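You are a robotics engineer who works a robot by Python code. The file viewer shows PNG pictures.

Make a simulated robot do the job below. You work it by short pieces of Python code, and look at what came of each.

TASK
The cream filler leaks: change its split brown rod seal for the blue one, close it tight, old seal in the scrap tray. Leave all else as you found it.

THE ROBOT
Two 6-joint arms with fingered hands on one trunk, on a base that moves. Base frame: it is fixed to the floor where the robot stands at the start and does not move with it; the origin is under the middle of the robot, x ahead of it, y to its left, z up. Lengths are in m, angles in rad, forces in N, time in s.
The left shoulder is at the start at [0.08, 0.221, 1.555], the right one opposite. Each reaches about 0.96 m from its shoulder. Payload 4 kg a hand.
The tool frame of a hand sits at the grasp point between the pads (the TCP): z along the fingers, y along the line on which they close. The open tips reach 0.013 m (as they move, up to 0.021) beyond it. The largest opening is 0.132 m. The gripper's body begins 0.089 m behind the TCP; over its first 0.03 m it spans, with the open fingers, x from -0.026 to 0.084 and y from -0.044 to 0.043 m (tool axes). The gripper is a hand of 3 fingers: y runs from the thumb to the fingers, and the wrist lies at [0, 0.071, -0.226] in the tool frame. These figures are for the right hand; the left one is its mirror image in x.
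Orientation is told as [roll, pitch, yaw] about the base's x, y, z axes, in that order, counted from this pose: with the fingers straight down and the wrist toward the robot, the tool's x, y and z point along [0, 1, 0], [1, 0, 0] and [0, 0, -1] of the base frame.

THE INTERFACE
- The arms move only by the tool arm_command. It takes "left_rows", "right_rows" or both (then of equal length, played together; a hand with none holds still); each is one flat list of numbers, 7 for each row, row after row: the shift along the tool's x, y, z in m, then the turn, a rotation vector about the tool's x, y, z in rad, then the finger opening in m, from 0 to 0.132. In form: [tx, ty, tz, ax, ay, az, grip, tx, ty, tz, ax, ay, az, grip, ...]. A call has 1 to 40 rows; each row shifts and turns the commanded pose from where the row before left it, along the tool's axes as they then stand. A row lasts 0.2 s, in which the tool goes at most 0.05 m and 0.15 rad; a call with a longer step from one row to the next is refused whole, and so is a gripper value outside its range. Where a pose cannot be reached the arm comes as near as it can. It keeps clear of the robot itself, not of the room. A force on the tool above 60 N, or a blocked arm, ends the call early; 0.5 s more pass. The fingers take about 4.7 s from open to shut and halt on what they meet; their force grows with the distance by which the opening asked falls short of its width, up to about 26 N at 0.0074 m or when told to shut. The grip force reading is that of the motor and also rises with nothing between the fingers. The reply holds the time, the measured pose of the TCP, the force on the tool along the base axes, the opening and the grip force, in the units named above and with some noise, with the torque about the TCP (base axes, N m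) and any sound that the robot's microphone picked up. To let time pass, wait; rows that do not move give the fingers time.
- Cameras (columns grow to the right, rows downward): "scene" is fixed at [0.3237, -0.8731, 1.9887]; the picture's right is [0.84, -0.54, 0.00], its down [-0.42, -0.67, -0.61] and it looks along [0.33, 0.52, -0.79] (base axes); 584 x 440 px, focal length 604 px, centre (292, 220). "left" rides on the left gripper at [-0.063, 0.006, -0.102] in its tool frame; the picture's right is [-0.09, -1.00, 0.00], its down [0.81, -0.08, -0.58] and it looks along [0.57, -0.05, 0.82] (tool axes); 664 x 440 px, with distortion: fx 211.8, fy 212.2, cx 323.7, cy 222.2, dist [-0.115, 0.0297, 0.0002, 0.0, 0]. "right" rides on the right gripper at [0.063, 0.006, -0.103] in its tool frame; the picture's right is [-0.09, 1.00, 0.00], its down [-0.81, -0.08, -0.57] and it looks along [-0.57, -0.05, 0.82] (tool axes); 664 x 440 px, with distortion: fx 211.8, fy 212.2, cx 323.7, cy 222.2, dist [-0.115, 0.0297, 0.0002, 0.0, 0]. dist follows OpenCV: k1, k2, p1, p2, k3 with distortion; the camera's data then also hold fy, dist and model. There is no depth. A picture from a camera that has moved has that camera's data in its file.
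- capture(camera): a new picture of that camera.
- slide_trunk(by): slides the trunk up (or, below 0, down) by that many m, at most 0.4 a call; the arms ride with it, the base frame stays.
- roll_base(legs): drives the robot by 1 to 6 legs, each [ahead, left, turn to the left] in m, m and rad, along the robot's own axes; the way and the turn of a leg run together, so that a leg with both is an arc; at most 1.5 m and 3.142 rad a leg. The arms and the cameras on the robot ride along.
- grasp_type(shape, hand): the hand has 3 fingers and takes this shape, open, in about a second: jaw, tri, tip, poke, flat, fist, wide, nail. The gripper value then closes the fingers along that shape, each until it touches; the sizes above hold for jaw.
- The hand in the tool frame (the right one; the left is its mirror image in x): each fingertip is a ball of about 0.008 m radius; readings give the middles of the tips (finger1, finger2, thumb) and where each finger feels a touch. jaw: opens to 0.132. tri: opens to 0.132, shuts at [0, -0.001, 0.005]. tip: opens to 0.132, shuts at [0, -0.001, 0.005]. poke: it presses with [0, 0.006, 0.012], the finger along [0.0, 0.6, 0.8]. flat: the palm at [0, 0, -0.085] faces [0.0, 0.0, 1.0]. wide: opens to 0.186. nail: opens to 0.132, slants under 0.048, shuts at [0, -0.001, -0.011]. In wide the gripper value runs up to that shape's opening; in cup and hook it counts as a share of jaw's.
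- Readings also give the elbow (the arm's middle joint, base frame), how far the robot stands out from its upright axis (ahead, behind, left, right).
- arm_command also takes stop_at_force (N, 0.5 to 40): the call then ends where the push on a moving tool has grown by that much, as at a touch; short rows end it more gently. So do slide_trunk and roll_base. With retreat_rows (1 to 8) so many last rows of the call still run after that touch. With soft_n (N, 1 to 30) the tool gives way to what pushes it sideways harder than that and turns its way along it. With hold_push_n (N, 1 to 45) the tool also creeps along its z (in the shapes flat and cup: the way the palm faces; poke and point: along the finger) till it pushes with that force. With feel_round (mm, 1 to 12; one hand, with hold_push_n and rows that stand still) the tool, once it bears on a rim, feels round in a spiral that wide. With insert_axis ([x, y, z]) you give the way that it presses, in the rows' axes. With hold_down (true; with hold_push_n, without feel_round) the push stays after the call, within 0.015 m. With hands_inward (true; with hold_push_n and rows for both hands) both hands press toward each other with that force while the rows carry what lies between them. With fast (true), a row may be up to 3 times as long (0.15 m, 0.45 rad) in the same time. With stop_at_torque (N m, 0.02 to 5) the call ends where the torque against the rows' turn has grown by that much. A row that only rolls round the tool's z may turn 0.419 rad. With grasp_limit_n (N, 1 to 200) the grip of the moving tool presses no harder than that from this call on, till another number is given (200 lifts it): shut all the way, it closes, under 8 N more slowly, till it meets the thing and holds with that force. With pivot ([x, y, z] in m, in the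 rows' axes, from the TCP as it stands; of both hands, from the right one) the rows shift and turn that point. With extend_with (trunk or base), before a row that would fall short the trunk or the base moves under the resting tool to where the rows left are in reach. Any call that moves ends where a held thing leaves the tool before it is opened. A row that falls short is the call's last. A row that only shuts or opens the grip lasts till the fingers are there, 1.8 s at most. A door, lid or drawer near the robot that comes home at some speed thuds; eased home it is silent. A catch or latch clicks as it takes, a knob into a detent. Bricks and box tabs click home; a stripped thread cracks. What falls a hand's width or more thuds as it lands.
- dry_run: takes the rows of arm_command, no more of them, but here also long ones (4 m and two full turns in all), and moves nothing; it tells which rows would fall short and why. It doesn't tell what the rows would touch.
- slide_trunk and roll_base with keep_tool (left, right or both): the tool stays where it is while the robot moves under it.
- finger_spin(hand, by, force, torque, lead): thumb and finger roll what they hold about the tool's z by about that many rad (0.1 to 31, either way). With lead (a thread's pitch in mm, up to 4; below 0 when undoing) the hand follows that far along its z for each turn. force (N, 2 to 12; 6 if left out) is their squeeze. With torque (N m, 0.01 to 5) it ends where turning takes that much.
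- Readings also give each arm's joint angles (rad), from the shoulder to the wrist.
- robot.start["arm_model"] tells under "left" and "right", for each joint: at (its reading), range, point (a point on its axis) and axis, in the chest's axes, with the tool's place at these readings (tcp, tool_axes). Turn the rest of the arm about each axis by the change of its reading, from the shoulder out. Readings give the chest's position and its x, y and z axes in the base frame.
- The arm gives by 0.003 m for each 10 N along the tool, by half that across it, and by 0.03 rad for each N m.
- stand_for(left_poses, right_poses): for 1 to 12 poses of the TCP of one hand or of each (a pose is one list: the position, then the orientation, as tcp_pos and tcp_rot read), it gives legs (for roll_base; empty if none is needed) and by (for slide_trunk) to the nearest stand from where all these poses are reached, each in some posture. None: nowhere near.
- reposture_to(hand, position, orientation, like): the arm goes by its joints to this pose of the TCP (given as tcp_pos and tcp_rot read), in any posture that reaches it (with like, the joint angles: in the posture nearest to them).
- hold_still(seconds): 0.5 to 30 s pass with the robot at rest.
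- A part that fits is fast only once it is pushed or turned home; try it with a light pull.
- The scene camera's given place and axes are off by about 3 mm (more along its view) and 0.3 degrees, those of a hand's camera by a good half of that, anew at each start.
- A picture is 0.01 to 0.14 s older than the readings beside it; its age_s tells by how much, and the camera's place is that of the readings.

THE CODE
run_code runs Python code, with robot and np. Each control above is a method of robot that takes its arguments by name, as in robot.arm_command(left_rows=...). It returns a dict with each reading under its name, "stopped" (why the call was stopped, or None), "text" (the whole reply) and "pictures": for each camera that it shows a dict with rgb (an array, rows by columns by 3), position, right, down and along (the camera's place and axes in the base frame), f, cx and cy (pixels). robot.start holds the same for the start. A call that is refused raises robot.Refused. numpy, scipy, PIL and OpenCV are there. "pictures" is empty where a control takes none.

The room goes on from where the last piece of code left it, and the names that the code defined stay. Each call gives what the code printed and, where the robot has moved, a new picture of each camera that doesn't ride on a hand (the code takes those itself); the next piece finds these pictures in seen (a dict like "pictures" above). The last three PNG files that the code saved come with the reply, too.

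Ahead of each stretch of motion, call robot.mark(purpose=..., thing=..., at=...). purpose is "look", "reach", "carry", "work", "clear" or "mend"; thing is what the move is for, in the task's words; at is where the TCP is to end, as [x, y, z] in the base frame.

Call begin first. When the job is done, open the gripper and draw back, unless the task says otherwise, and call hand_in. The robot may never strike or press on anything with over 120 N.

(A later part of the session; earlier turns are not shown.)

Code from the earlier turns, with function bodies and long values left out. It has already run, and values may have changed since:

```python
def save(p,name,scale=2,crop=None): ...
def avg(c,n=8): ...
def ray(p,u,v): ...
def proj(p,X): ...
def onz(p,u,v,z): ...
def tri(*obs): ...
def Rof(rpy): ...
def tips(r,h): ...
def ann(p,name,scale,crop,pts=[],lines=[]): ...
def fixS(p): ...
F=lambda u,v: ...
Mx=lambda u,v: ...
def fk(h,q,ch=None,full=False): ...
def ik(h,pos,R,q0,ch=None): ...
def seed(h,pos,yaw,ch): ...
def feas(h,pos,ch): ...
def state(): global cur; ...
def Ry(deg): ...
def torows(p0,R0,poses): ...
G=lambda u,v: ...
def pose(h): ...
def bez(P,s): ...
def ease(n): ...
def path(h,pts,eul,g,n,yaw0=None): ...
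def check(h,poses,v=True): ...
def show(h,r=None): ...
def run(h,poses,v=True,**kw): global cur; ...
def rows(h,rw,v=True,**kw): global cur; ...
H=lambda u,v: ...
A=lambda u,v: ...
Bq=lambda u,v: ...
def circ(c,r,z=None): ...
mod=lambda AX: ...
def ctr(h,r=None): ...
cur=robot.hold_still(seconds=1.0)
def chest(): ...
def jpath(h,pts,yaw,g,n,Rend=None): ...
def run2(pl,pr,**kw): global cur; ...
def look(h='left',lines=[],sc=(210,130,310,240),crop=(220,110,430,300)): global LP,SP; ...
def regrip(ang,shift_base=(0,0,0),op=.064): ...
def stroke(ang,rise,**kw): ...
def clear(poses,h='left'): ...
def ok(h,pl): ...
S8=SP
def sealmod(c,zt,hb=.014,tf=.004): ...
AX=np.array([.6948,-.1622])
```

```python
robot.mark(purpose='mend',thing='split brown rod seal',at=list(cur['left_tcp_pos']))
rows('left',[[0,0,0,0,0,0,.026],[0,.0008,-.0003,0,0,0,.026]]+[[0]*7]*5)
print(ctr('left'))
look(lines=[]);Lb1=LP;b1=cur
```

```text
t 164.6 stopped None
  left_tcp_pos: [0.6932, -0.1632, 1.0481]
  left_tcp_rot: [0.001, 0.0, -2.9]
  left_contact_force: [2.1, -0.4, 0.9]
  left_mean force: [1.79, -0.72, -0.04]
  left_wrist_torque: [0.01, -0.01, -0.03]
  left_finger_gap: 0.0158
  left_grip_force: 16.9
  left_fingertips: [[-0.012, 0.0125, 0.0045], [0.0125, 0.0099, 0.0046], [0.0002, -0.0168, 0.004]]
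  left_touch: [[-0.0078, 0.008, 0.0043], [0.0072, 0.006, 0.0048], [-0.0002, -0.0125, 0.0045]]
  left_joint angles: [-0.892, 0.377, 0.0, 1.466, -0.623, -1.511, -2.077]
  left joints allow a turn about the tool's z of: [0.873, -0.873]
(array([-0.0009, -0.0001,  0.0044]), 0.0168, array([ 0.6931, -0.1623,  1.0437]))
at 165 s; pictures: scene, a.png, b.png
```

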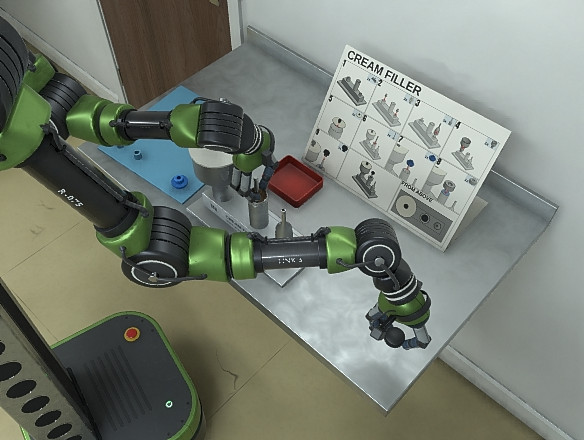

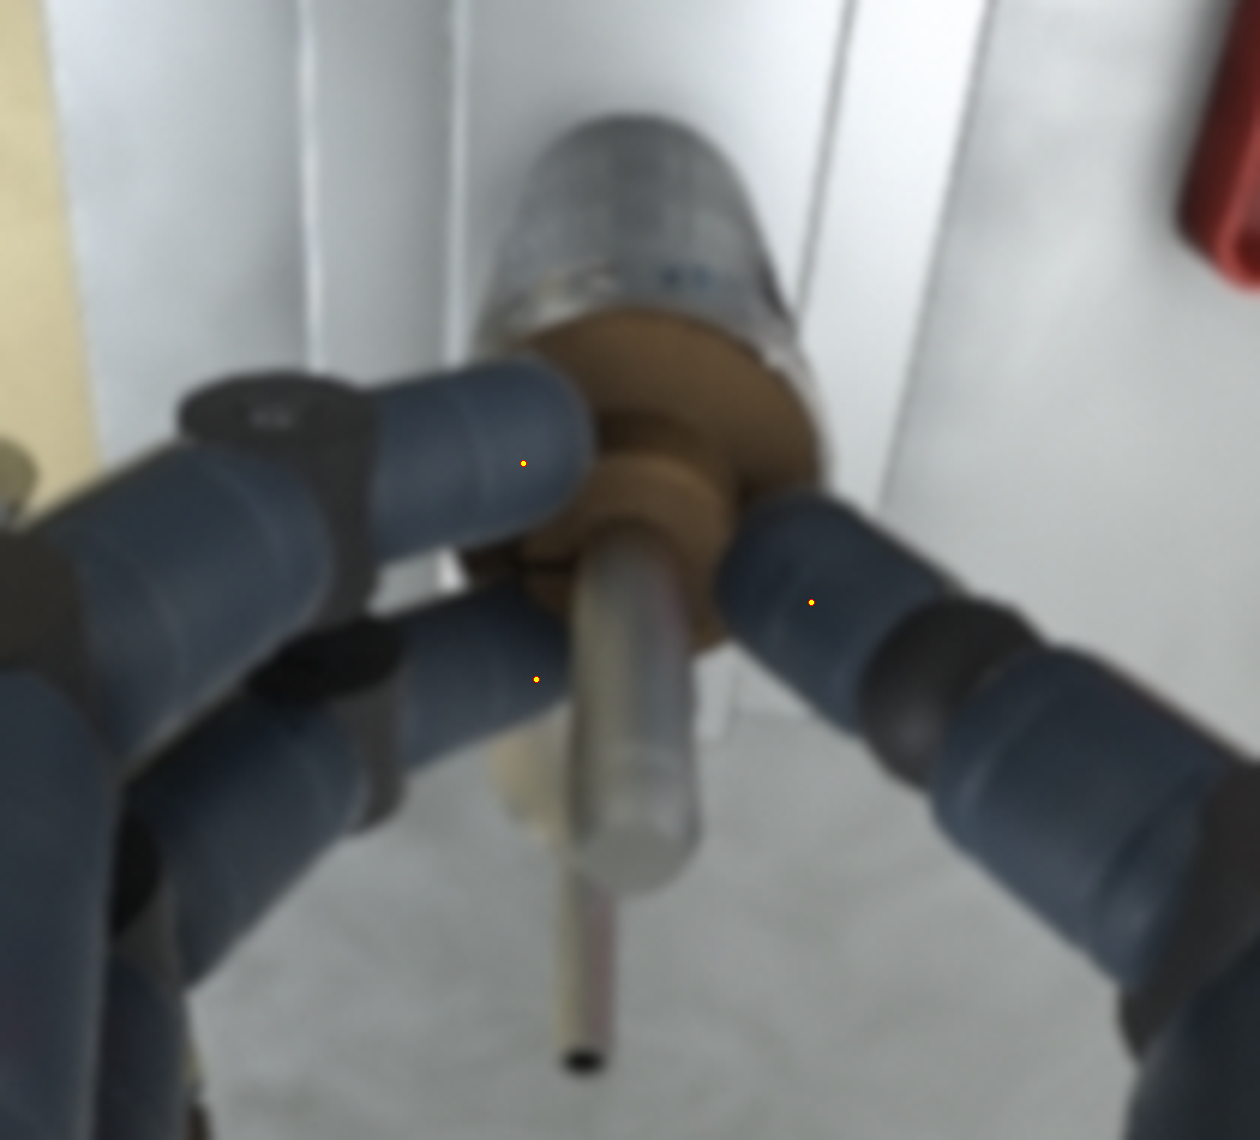

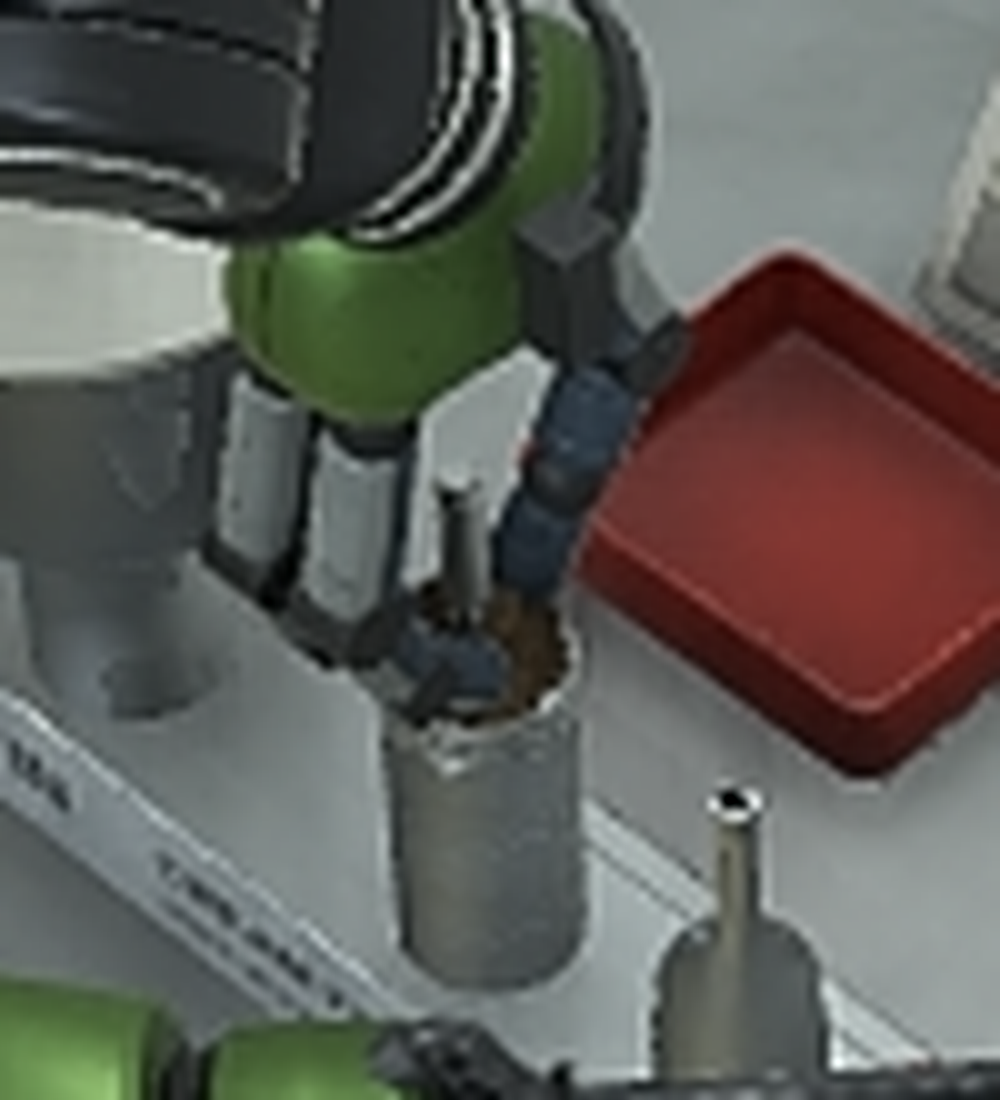

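```python
seal_home=cur;Lsh=LP
robot.mark(purpose='carry',thing='split brown rod seal',at=[.835,-.075,.915])
rows('left',[[.0001,-.0004,-.002,0,0,0,0],[0,-.0003,-.003,0,0,0,0]]+[[0,0,-.004,0,0,0,0]]*5+[[0]*7]*2,stop_at_force=8)
print(ctr('left'))
look(lines=[circ([*AX,1.084],.005)]);Ls25=LP;s25=cur
```

```text
t 166.6 stopped None
  left_tcp_pos: [0.6942, -0.1626, 1.0728]
  left_tcp_rot: [0.001, -0.001, -2.9]
  left_contact_force: [0.4, -0.8, -0.2]
  left_mean force: [0.17, 0.07, -0.33]
  left_wrist_torque: [-0.01, 0.0, 0.01]
  left_finger_gap: 0.0157
  left_grip_force: 15.8
  left_fingertips: [[-0.012, 0.0125, 0.0045], [0.0125, 0.0099, 0.0046], [0.0002, -0.0168, 0.004]]
  left_touch: [[-0.0086, 0.0078, 0.004], [0.007, 0.0064, 0.0044], [-0.0008, -0.0124, 0.0033]]
  left_joint angles: [-0.892, 0.391, 0.0, 1.517, -0.62, -1.564, -2.115]
  left joints allow a turn about the tool's z of: [0.873, -0.698]
(array([-0.0009, -0.0001,  0.0044]), 0.0168, array([ 0.6941, -0.1617,  1.0684]))
at 167 s; pictures: scene, a.png, b.png
```

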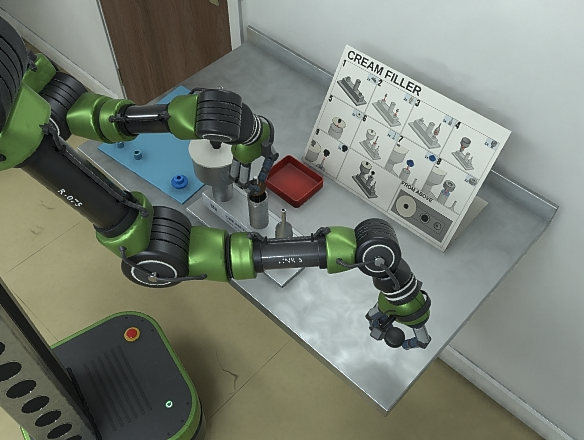

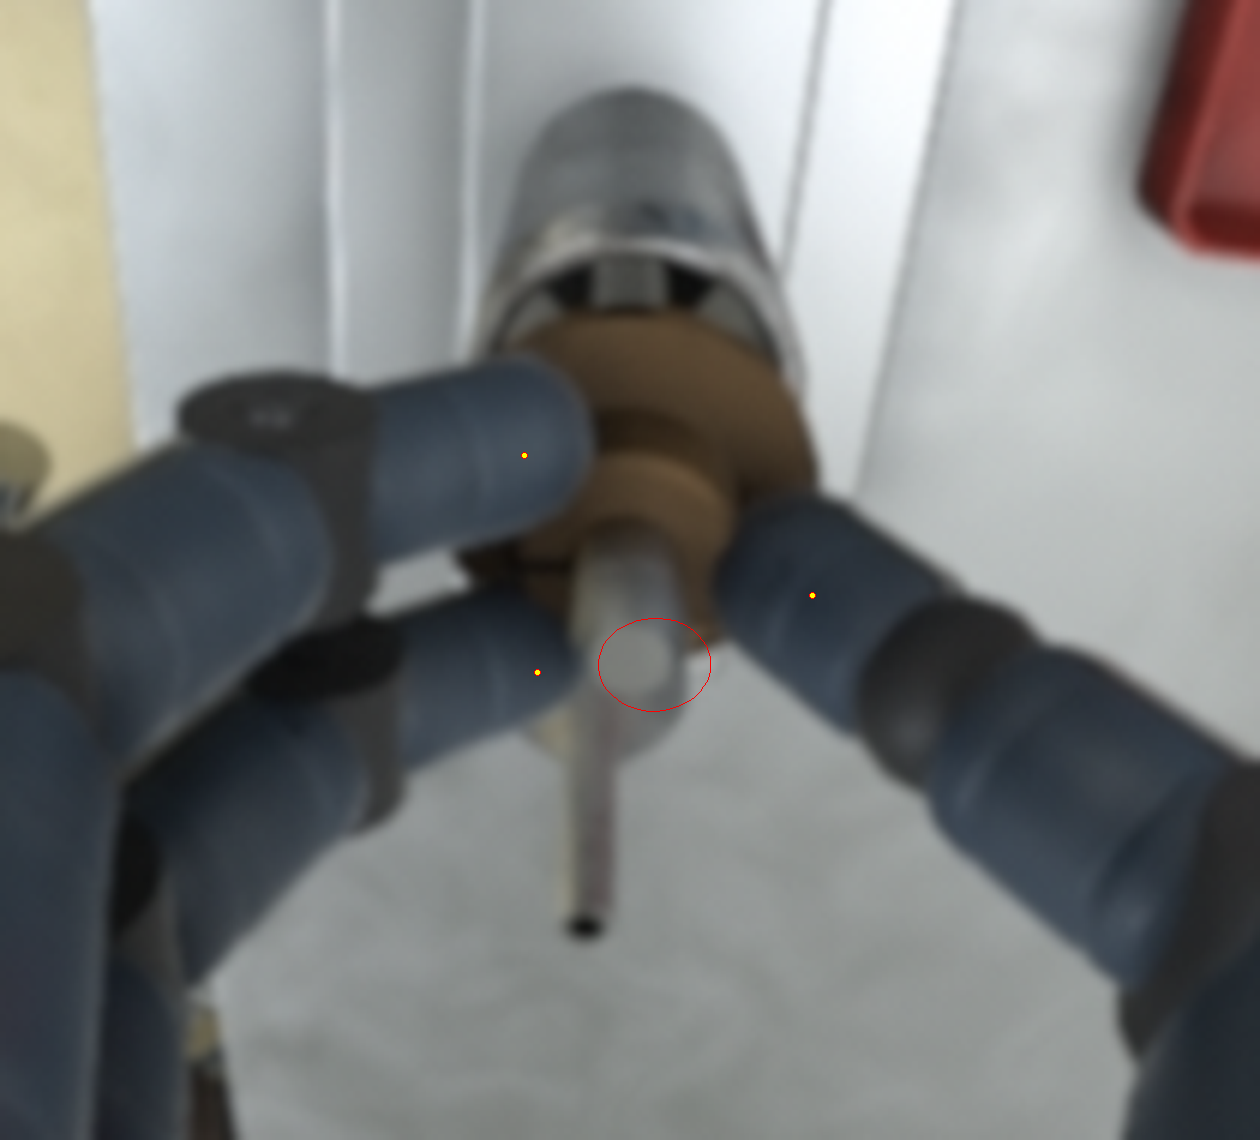

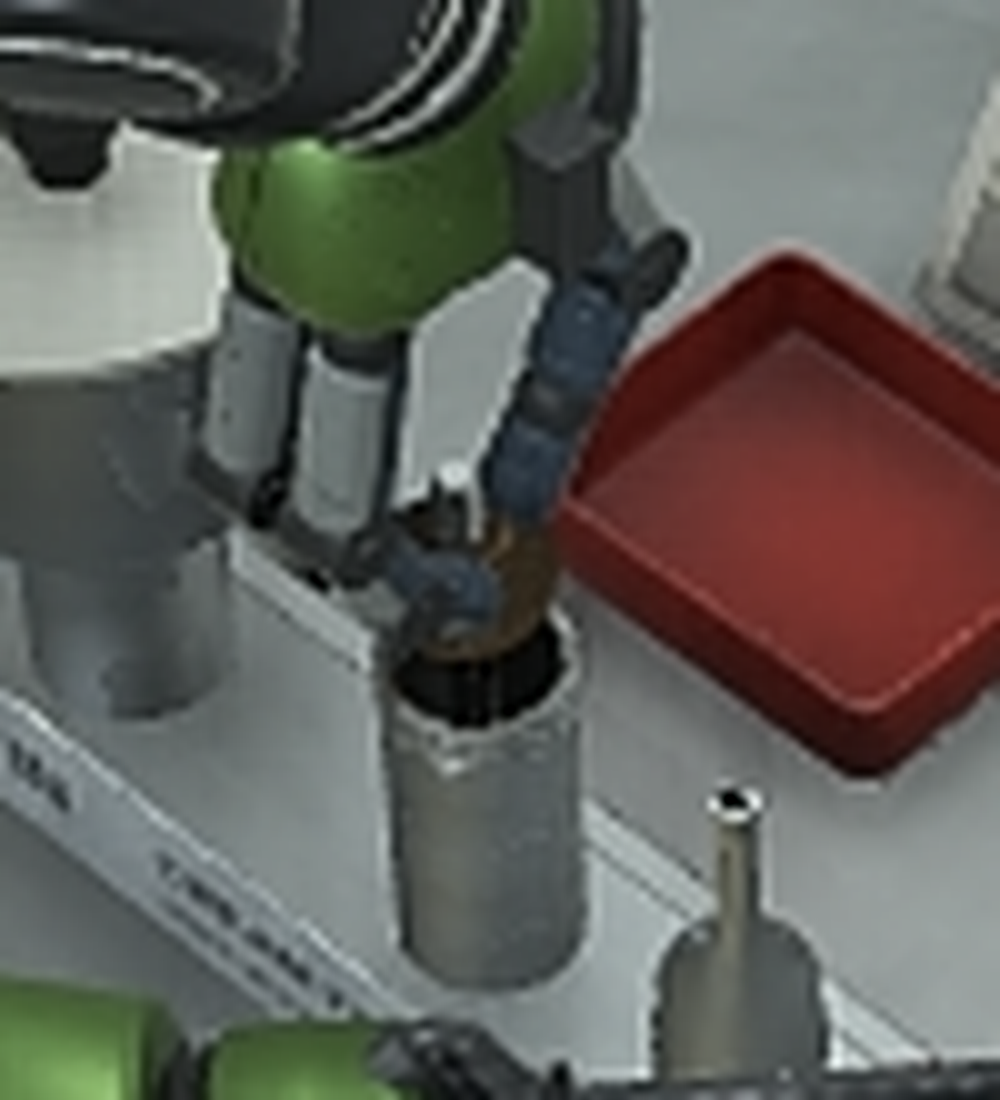

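```python
def armclear(h,q,ch):
    p,R,P=fk(h,q,ch,True);w=P[5];el=P[3]
    X=[(el+(w-el)*s,.055-.012*s) for s in np.linspace(0,1,30)]+[(w+(p+R@[0,0,-.125]-w)*s,.048) for s in np.linspace(0,1,10)]
    out=[]
    for c,r,top in [((.665,-.046),.061,1.089),((.665,-.046),.014,1.12),(AX,.006,1.086)]:
        out.append(min(np.hypot(max(np.linalg.norm(x[:2]-c)-r,0),max(x[2]-top,0))-rr for x,rr in X))
    return np.round(out,3)
print([onz(S8,*uv,.913) for uv in [F(1290,398),F(1635,635),F(1365,860),F(1020,630)]])
ch=chest()
for P_ in [(.837,-.075,.91),(.842,-.095,.91)]:
    for yaw in [-180,-166,-155,-145,-135]:
        q,e=ik('left',np.array(P_),Ry(yaw),seed('left',P_,np.radians(yaw),ch),ch);print(P_,yaw,q.round(2),round(e,4),armclear('left',q,ch))
```

```text
[array([ 0.8706, -0.0063,  0.913 ]), array([ 0.8981, -0.1154,  0.913 ]), array([ 0.8069, -0.1387,  0.913 ]), array([ 0.7762, -0.0357,  0.913 ])]
(0.837, -0.075, 0.91) -180 [-0.56  0.56  0.    0.76 -0.51 -0.77 -2.31] 0.0 [0.015 0.005 0.07 ]
(0.837, -0.075, 0.91) -166 [-0.59  0.62  0.    0.66 -0.66 -0.88 -1.98] 0.0 [0.02  0.009 0.06 ]
(0.837, -0.075, 0.91) -155 [-0.6   0.69  0.    0.53 -0.74 -0.96 -1.75] 0.0 [0.025 0.017 0.056]
(0.837, -0.075, 0.91) -145 [-0.61  0.83  0.    0.25 -0.81 -0.98 -1.49] 0.0 [0.035 0.035 0.055]
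(0.837, -0.075, 0.91) -135 [-0.61  0.85  0.    0.21 -0.8  -1.07 -1.34] 0.0081 [0.037 0.041 0.056]
(0.842, -0.095, 0.91) -180 [-0.59  0.64  0.    0.62 -0.56 -0.73 -2.23] 0.0 [0.022 0.012 0.06 ]
(0.842, -0.095, 0.91) -166 [-0.61  0.72  0.    0.46 -0.72 -0.82 -1.88] 0.0 [0.028 0.022 0.052]
(0.842, -0.095, 0.91) -155 [-0.62  0.85  0.    0.21 -0.83 -0.86 -1.59] 0.003 [0.038 0.038 0.05 ]
(0.842, -0.095, 0.91) -145 [-0.63  0.86  0.    0.21 -0.82 -0.97 -1.45] 0.0108 [0.039 0.042 0.05 ]
(0.842, -0.095, 0.91) -135 [-0.63  0.86  0.    0.21 -0.8  -1.07 -1.33] 0.019 [0.04  0.046 0.052]
at 167 s; pictures: none, as the robot has not moved
```

```python
p0,R0_=pose('left')
TP=np.array([.843,-.089,.928])
up=[(p0+[0,0,z],R0_,0) for z in(.006,.016,.028,.041)]
p1=up[-1][0];ss=np.linspace(0,1,16)[1:];ss=np.r_[ss[:-1],.975,1]
pl=up+[(bez([p1,p1+[0,0,.06],[.80,-.14,1.18],TP+[0,0,.12],TP],s),Ry(-166+4*s),0) for s in ss]
q=cur['left_joint angles'];ch=chest();m=[]
for p,R,g in pl:
    q,e=ik('left',p,R,q,ch);m.append(armclear('left',q,ch))
print(np.min(m,0),clear(pl));print(np.array([p for p,R,g in pl[3:9]]))
if ok('left',pl):
    run('left',pl)
    look(sc=(190,100,340,230));save(LP,'a.png',2.5)
```

```text
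[0.041 0.029 0.064] {'hopper': np.float64(0.031), 'lidknob': np.float64(0.053), 'rod': np.float64(0.022), 'nozzle': np.float64(0.031)}
[[ 0.6942 -0.1626  1.1138]
 [ 0.6968 -0.162   1.1283]
 [ 0.7039 -0.1602  1.1393]
 [ 0.7145 -0.1571  1.1466]
 [ 0.7275 -0.1529  1.1496]
 [ 0.7421 -0.1477  1.1483]]
t 171.8 stopped None
  left_tcp_pos: [0.8407, -0.0887, 0.9282]
  left_tcp_rot: [-0.002, -0.002, -2.819]
  left_contact_force: [0.1, 0.3, 0.4]
  left_wrist_torque: [0.0, 0.01, -0.02]
  left_finger_gap: 0.0148
  left_grip_force: 15.8
  left_fingertips: [[-0.0117, 0.0112, 0.0036], [0.0118, 0.0085, 0.0054], [0.0, -0.0181, 0.0035]]
  left_touch: [[-0.0076, 0.0065, 0.0044], [0.0069, 0.0064, 0.005], [-0.0012, -0.0121, 0.0045]]
  left_joint angles: [-0.611, 0.641, 0.0, 0.684, -0.672, -0.976, -1.922]
  left joints allow a turn about the tool's z of: [0.698, -0.349]
at 172 s; pictures: scene, b.png, a.png
```

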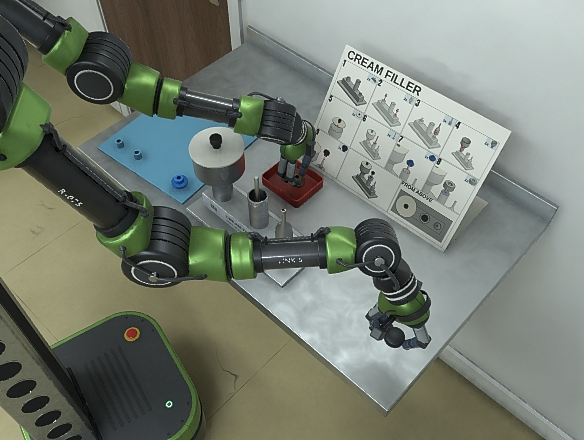

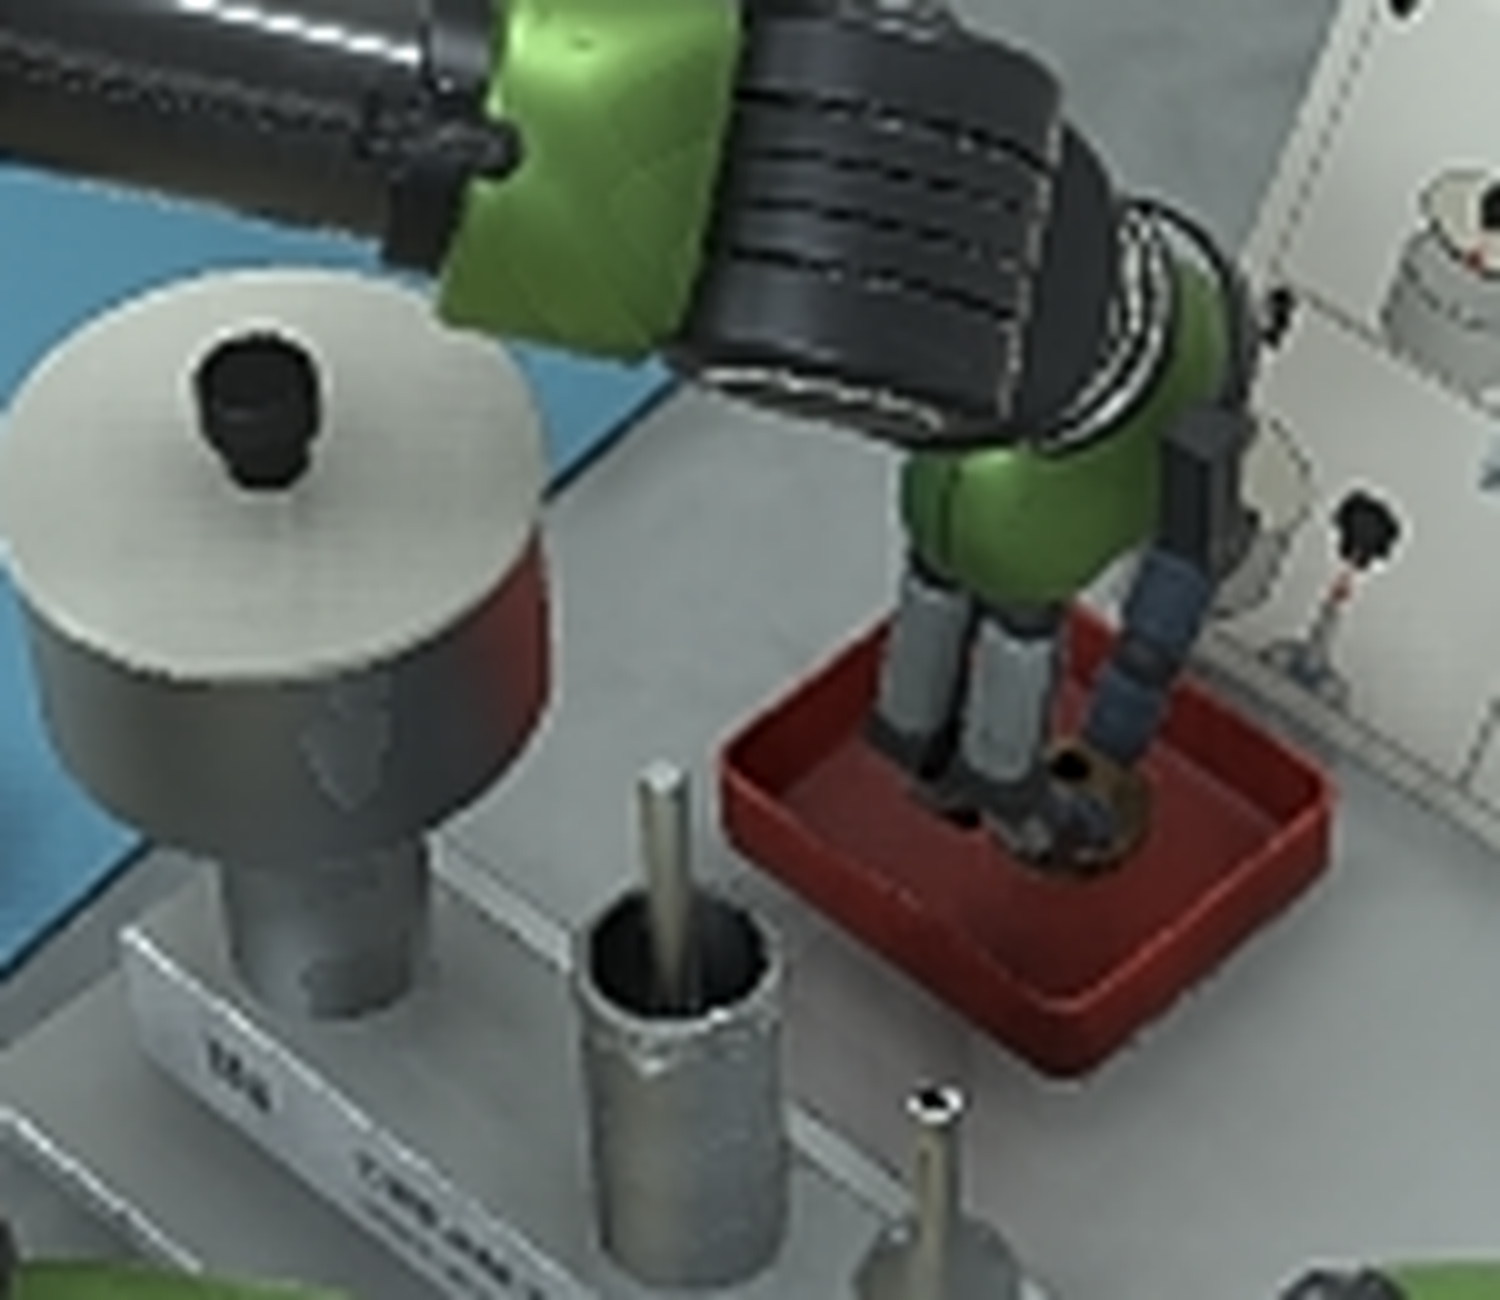

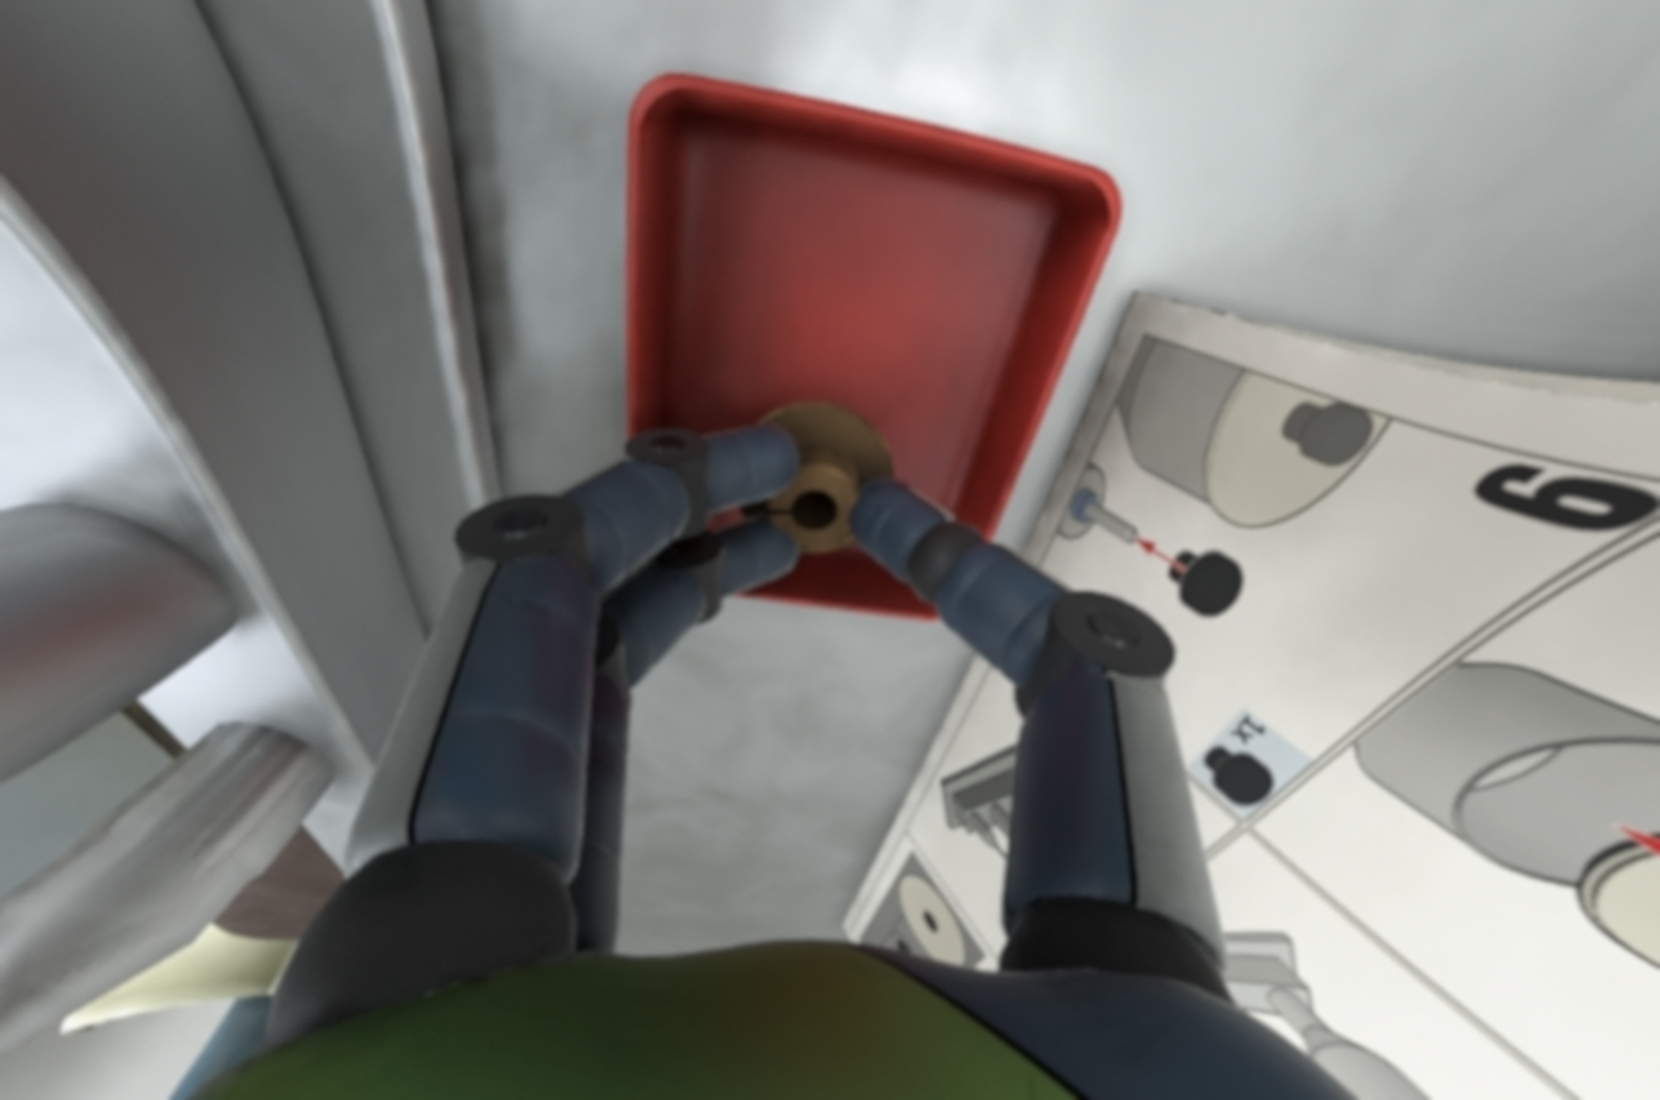

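```python
Ltray=LP
rows('left',[[0,0,.003,0,0,0,0]]*8,stop_at_force=3)
tray_touch=cur
robot.mark(purpose='clear',thing='split brown rod seal',at=[.841,-.089,1.0])
rows('left',[[0,0,0,0,0,0,.036]])
look(sc=(190,100,340,230))
```

```text
t 174.0 stopped stopped in row 8 (left hand): the force on the tool changed by as much as was asked; the commanded pose now lies on the row's line, as far along as the tool got
  left_tcp_pos: [0.8424, -0.0895, 0.9104]
  left_tcp_rot: [-0.002, 0.0, -2.819]
  left_contact_force: [-0.5, 0.0, 1.4]
  left_wrist_torque: [0.01, 0.02, 0.0]
  left_finger_gap: 0.0146
  left_grip_force: 16.5
  left_fingertips: [[-0.0117, 0.0112, 0.0036], [0.0118, 0.0085, 0.0054], [0.0, -0.0181, 0.0035]]
  left_touch: [[-0.0081, 0.0067, 0.0044], [0.0072, 0.0059, 0.0047], [-0.0011, -0.0124, 0.0035]]
  left_joint angles: [-0.613, 0.696, 0.0, 0.522, -0.724, -0.895, -1.836]
  left joints allow a turn about the tool's z of: [0.698, 0.0]
  stopped in row 8 (left hand): the force on the tool changed by as much as was asked; the commanded pose now lies on the row's line, as far along as the tool got
t 175.4 stopped None
  left_tcp_pos: [0.8415, -0.0881, 0.9087]
  left_tcp_rot: [-0.002, -0.002, -2.819]
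  left_contact_force: [-0.3, 0.4, -0.4]
  left_mean force: [-0.02, 0.08, 0.16]
  left_wrist_torque: [-0.01, -0.01, 0.0]
  left_finger_gap: 0.0372
  left_grip_force: 0.1
  left_fingertips: [[-0.0121, 0.0253, 0.0054], [0.0121, 0.0275, 0.0052], [-0.0001, -0.027, 0.0041]]
  left_joint angles: [-0.613, 0.695, 0.0, 0.522, -0.723, -0.895, -1.836]
  left joints allow a turn about the tool's z of: [0.698, 0.0]
at 175 s; pictures: scene, a.png, b.png
```

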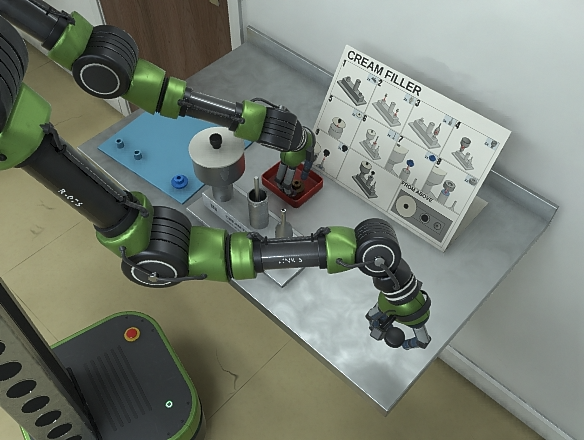

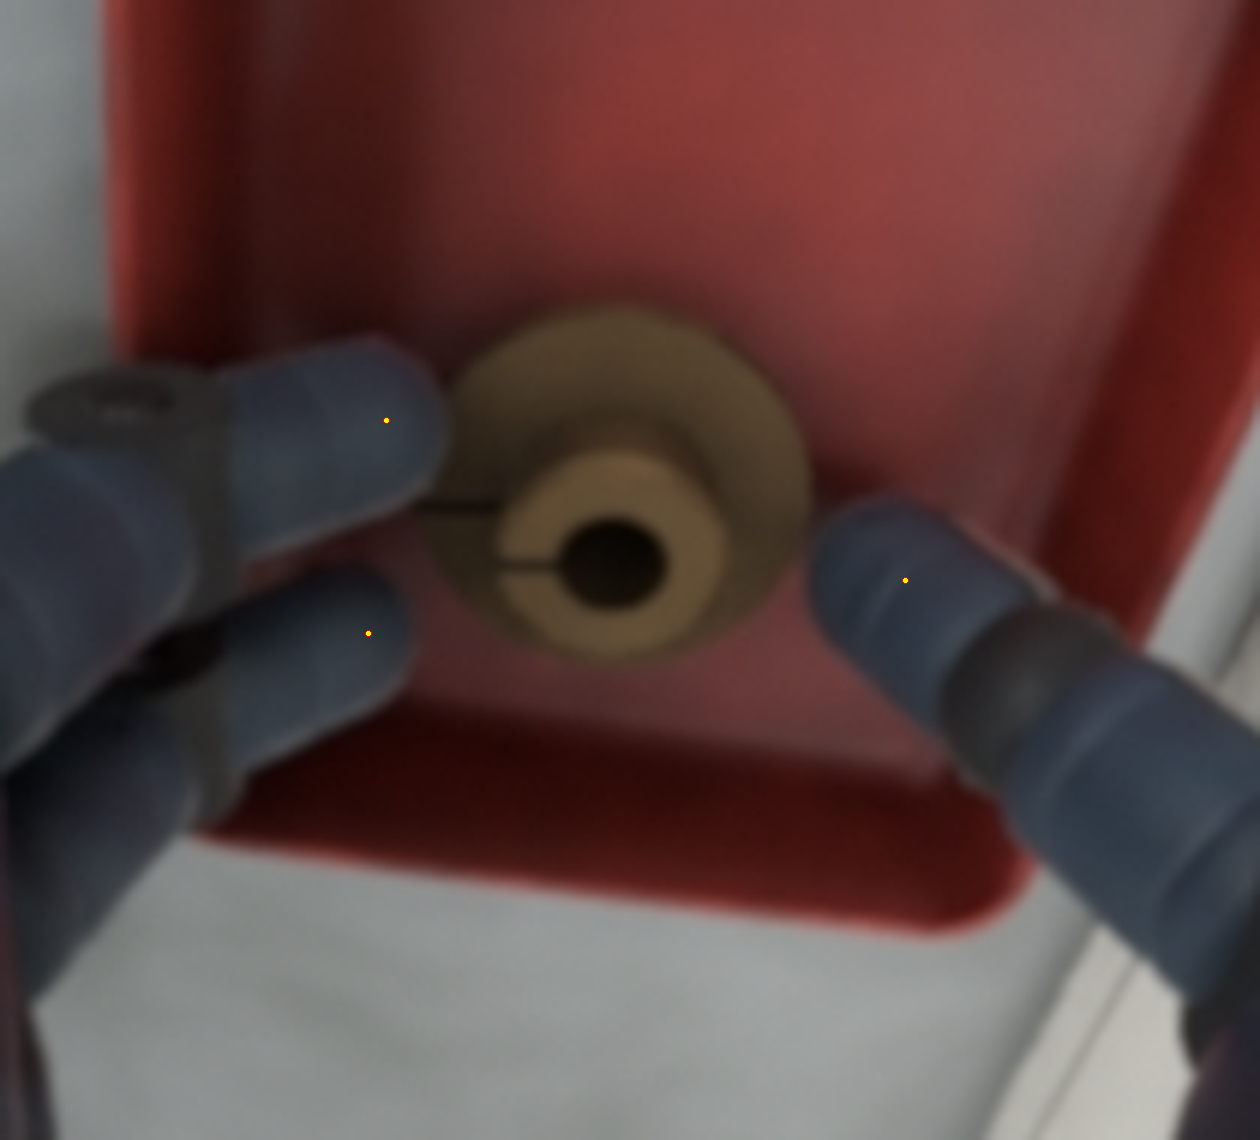

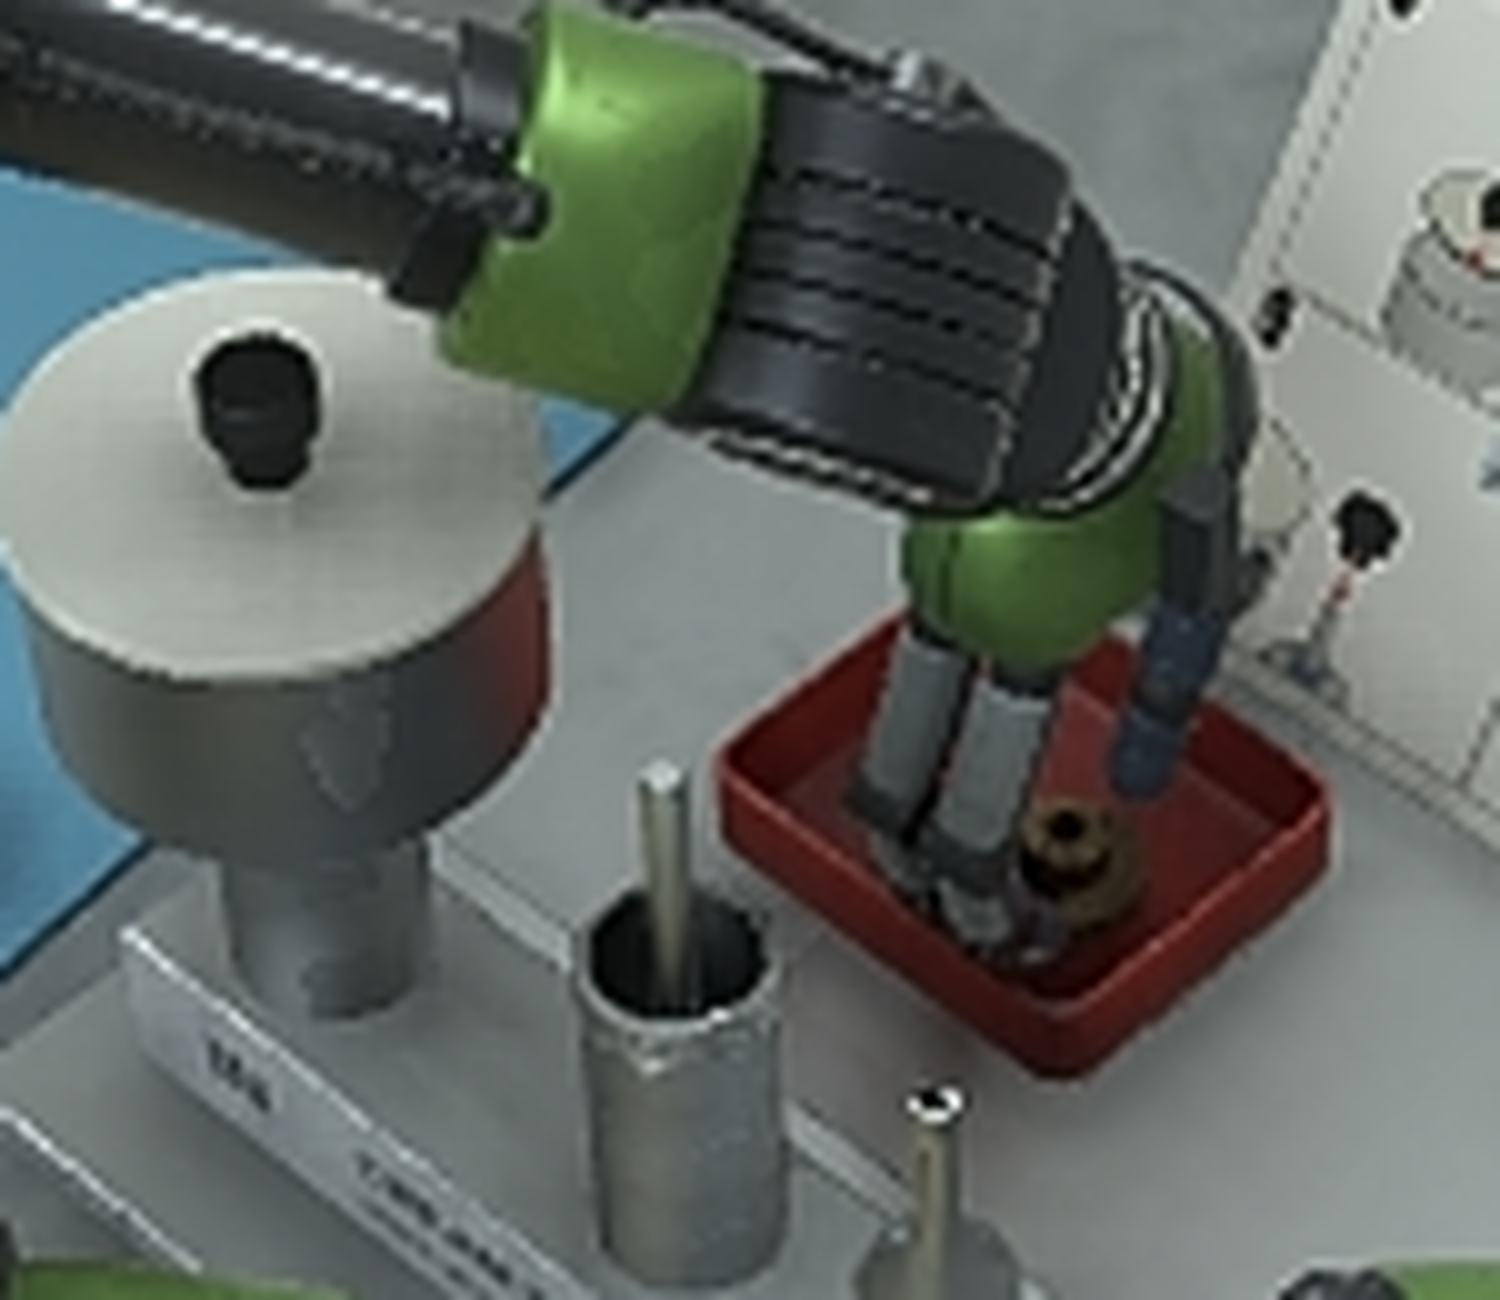

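```python
S9=SP
p0,_=pose('left')
BP=np.r_[.610,.075,.945]+Ry(-166)@[0,.002,0]
pl=path('left',[p0+[-.005,0,.16],[.84,.18,1.04],[.62,.17,1.06],BP+[0,.005,.07],BP],[[0,0,-166]],.036,19)
def allclear(pl):
    q=cur['left_joint angles'];ch=chest();m=[]
    for p,R,g in pl:
        q,e=ik('left',p,R,q,ch);m.append(armclear('left',q,ch))
    a=np.array(torows(*pose('left'),pl)).reshape(-1,7)
    c=clear(pl);print(np.min(m,0),c,np.linalg.norm(a[:,:3],axis=1).max(),q.round(2));return min(np.min(m),min(c.values()))
if allclear(pl)>.012 and ok('left',pl):
    robot.mark(purpose='reach',thing='blue rod seal',at=[BP[0],BP[1],.913])
    run('left',pl)
    look(sc=(130,110,290,230),lines=sealmod([.610,.075],.910,.011,.003))
```

```text
[0.024 0.024 0.059] {'hopper': np.float64(0.025), 'lidknob': np.float64(0.072), 'rod': np.float64(0.089), 'nozzle': np.float64(0.101)} 0.037881833466293424 [-0.6  -0.24  0.    1.89 -0.54 -1.19 -2.22]
t 180.2 stopped None
  left_tcp_pos: [0.6075, 0.075, 0.9466]
  left_tcp_rot: [-0.003, 0.004, -2.895]
  left_contact_force: [-0.3, 0.1, -0.3]
  left_wrist_torque: [0.02, 0.0, 0.0]
  left_finger_gap: 0.0366
  left_grip_force: 0.0
  left_fingertips: [[-0.0114, 0.0263, 0.0057], [0.0121, 0.0268, 0.0052], [-0.0001, -0.027, 0.0041]]
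  left_joint angles: [-0.602, -0.248, 0.0, 1.902, -0.545, -1.201, -2.215]
  left joints allow a turn about the tool's z of: [0.524, -1.222]
at 180 s; pictures: scene, a.png, b.png
```

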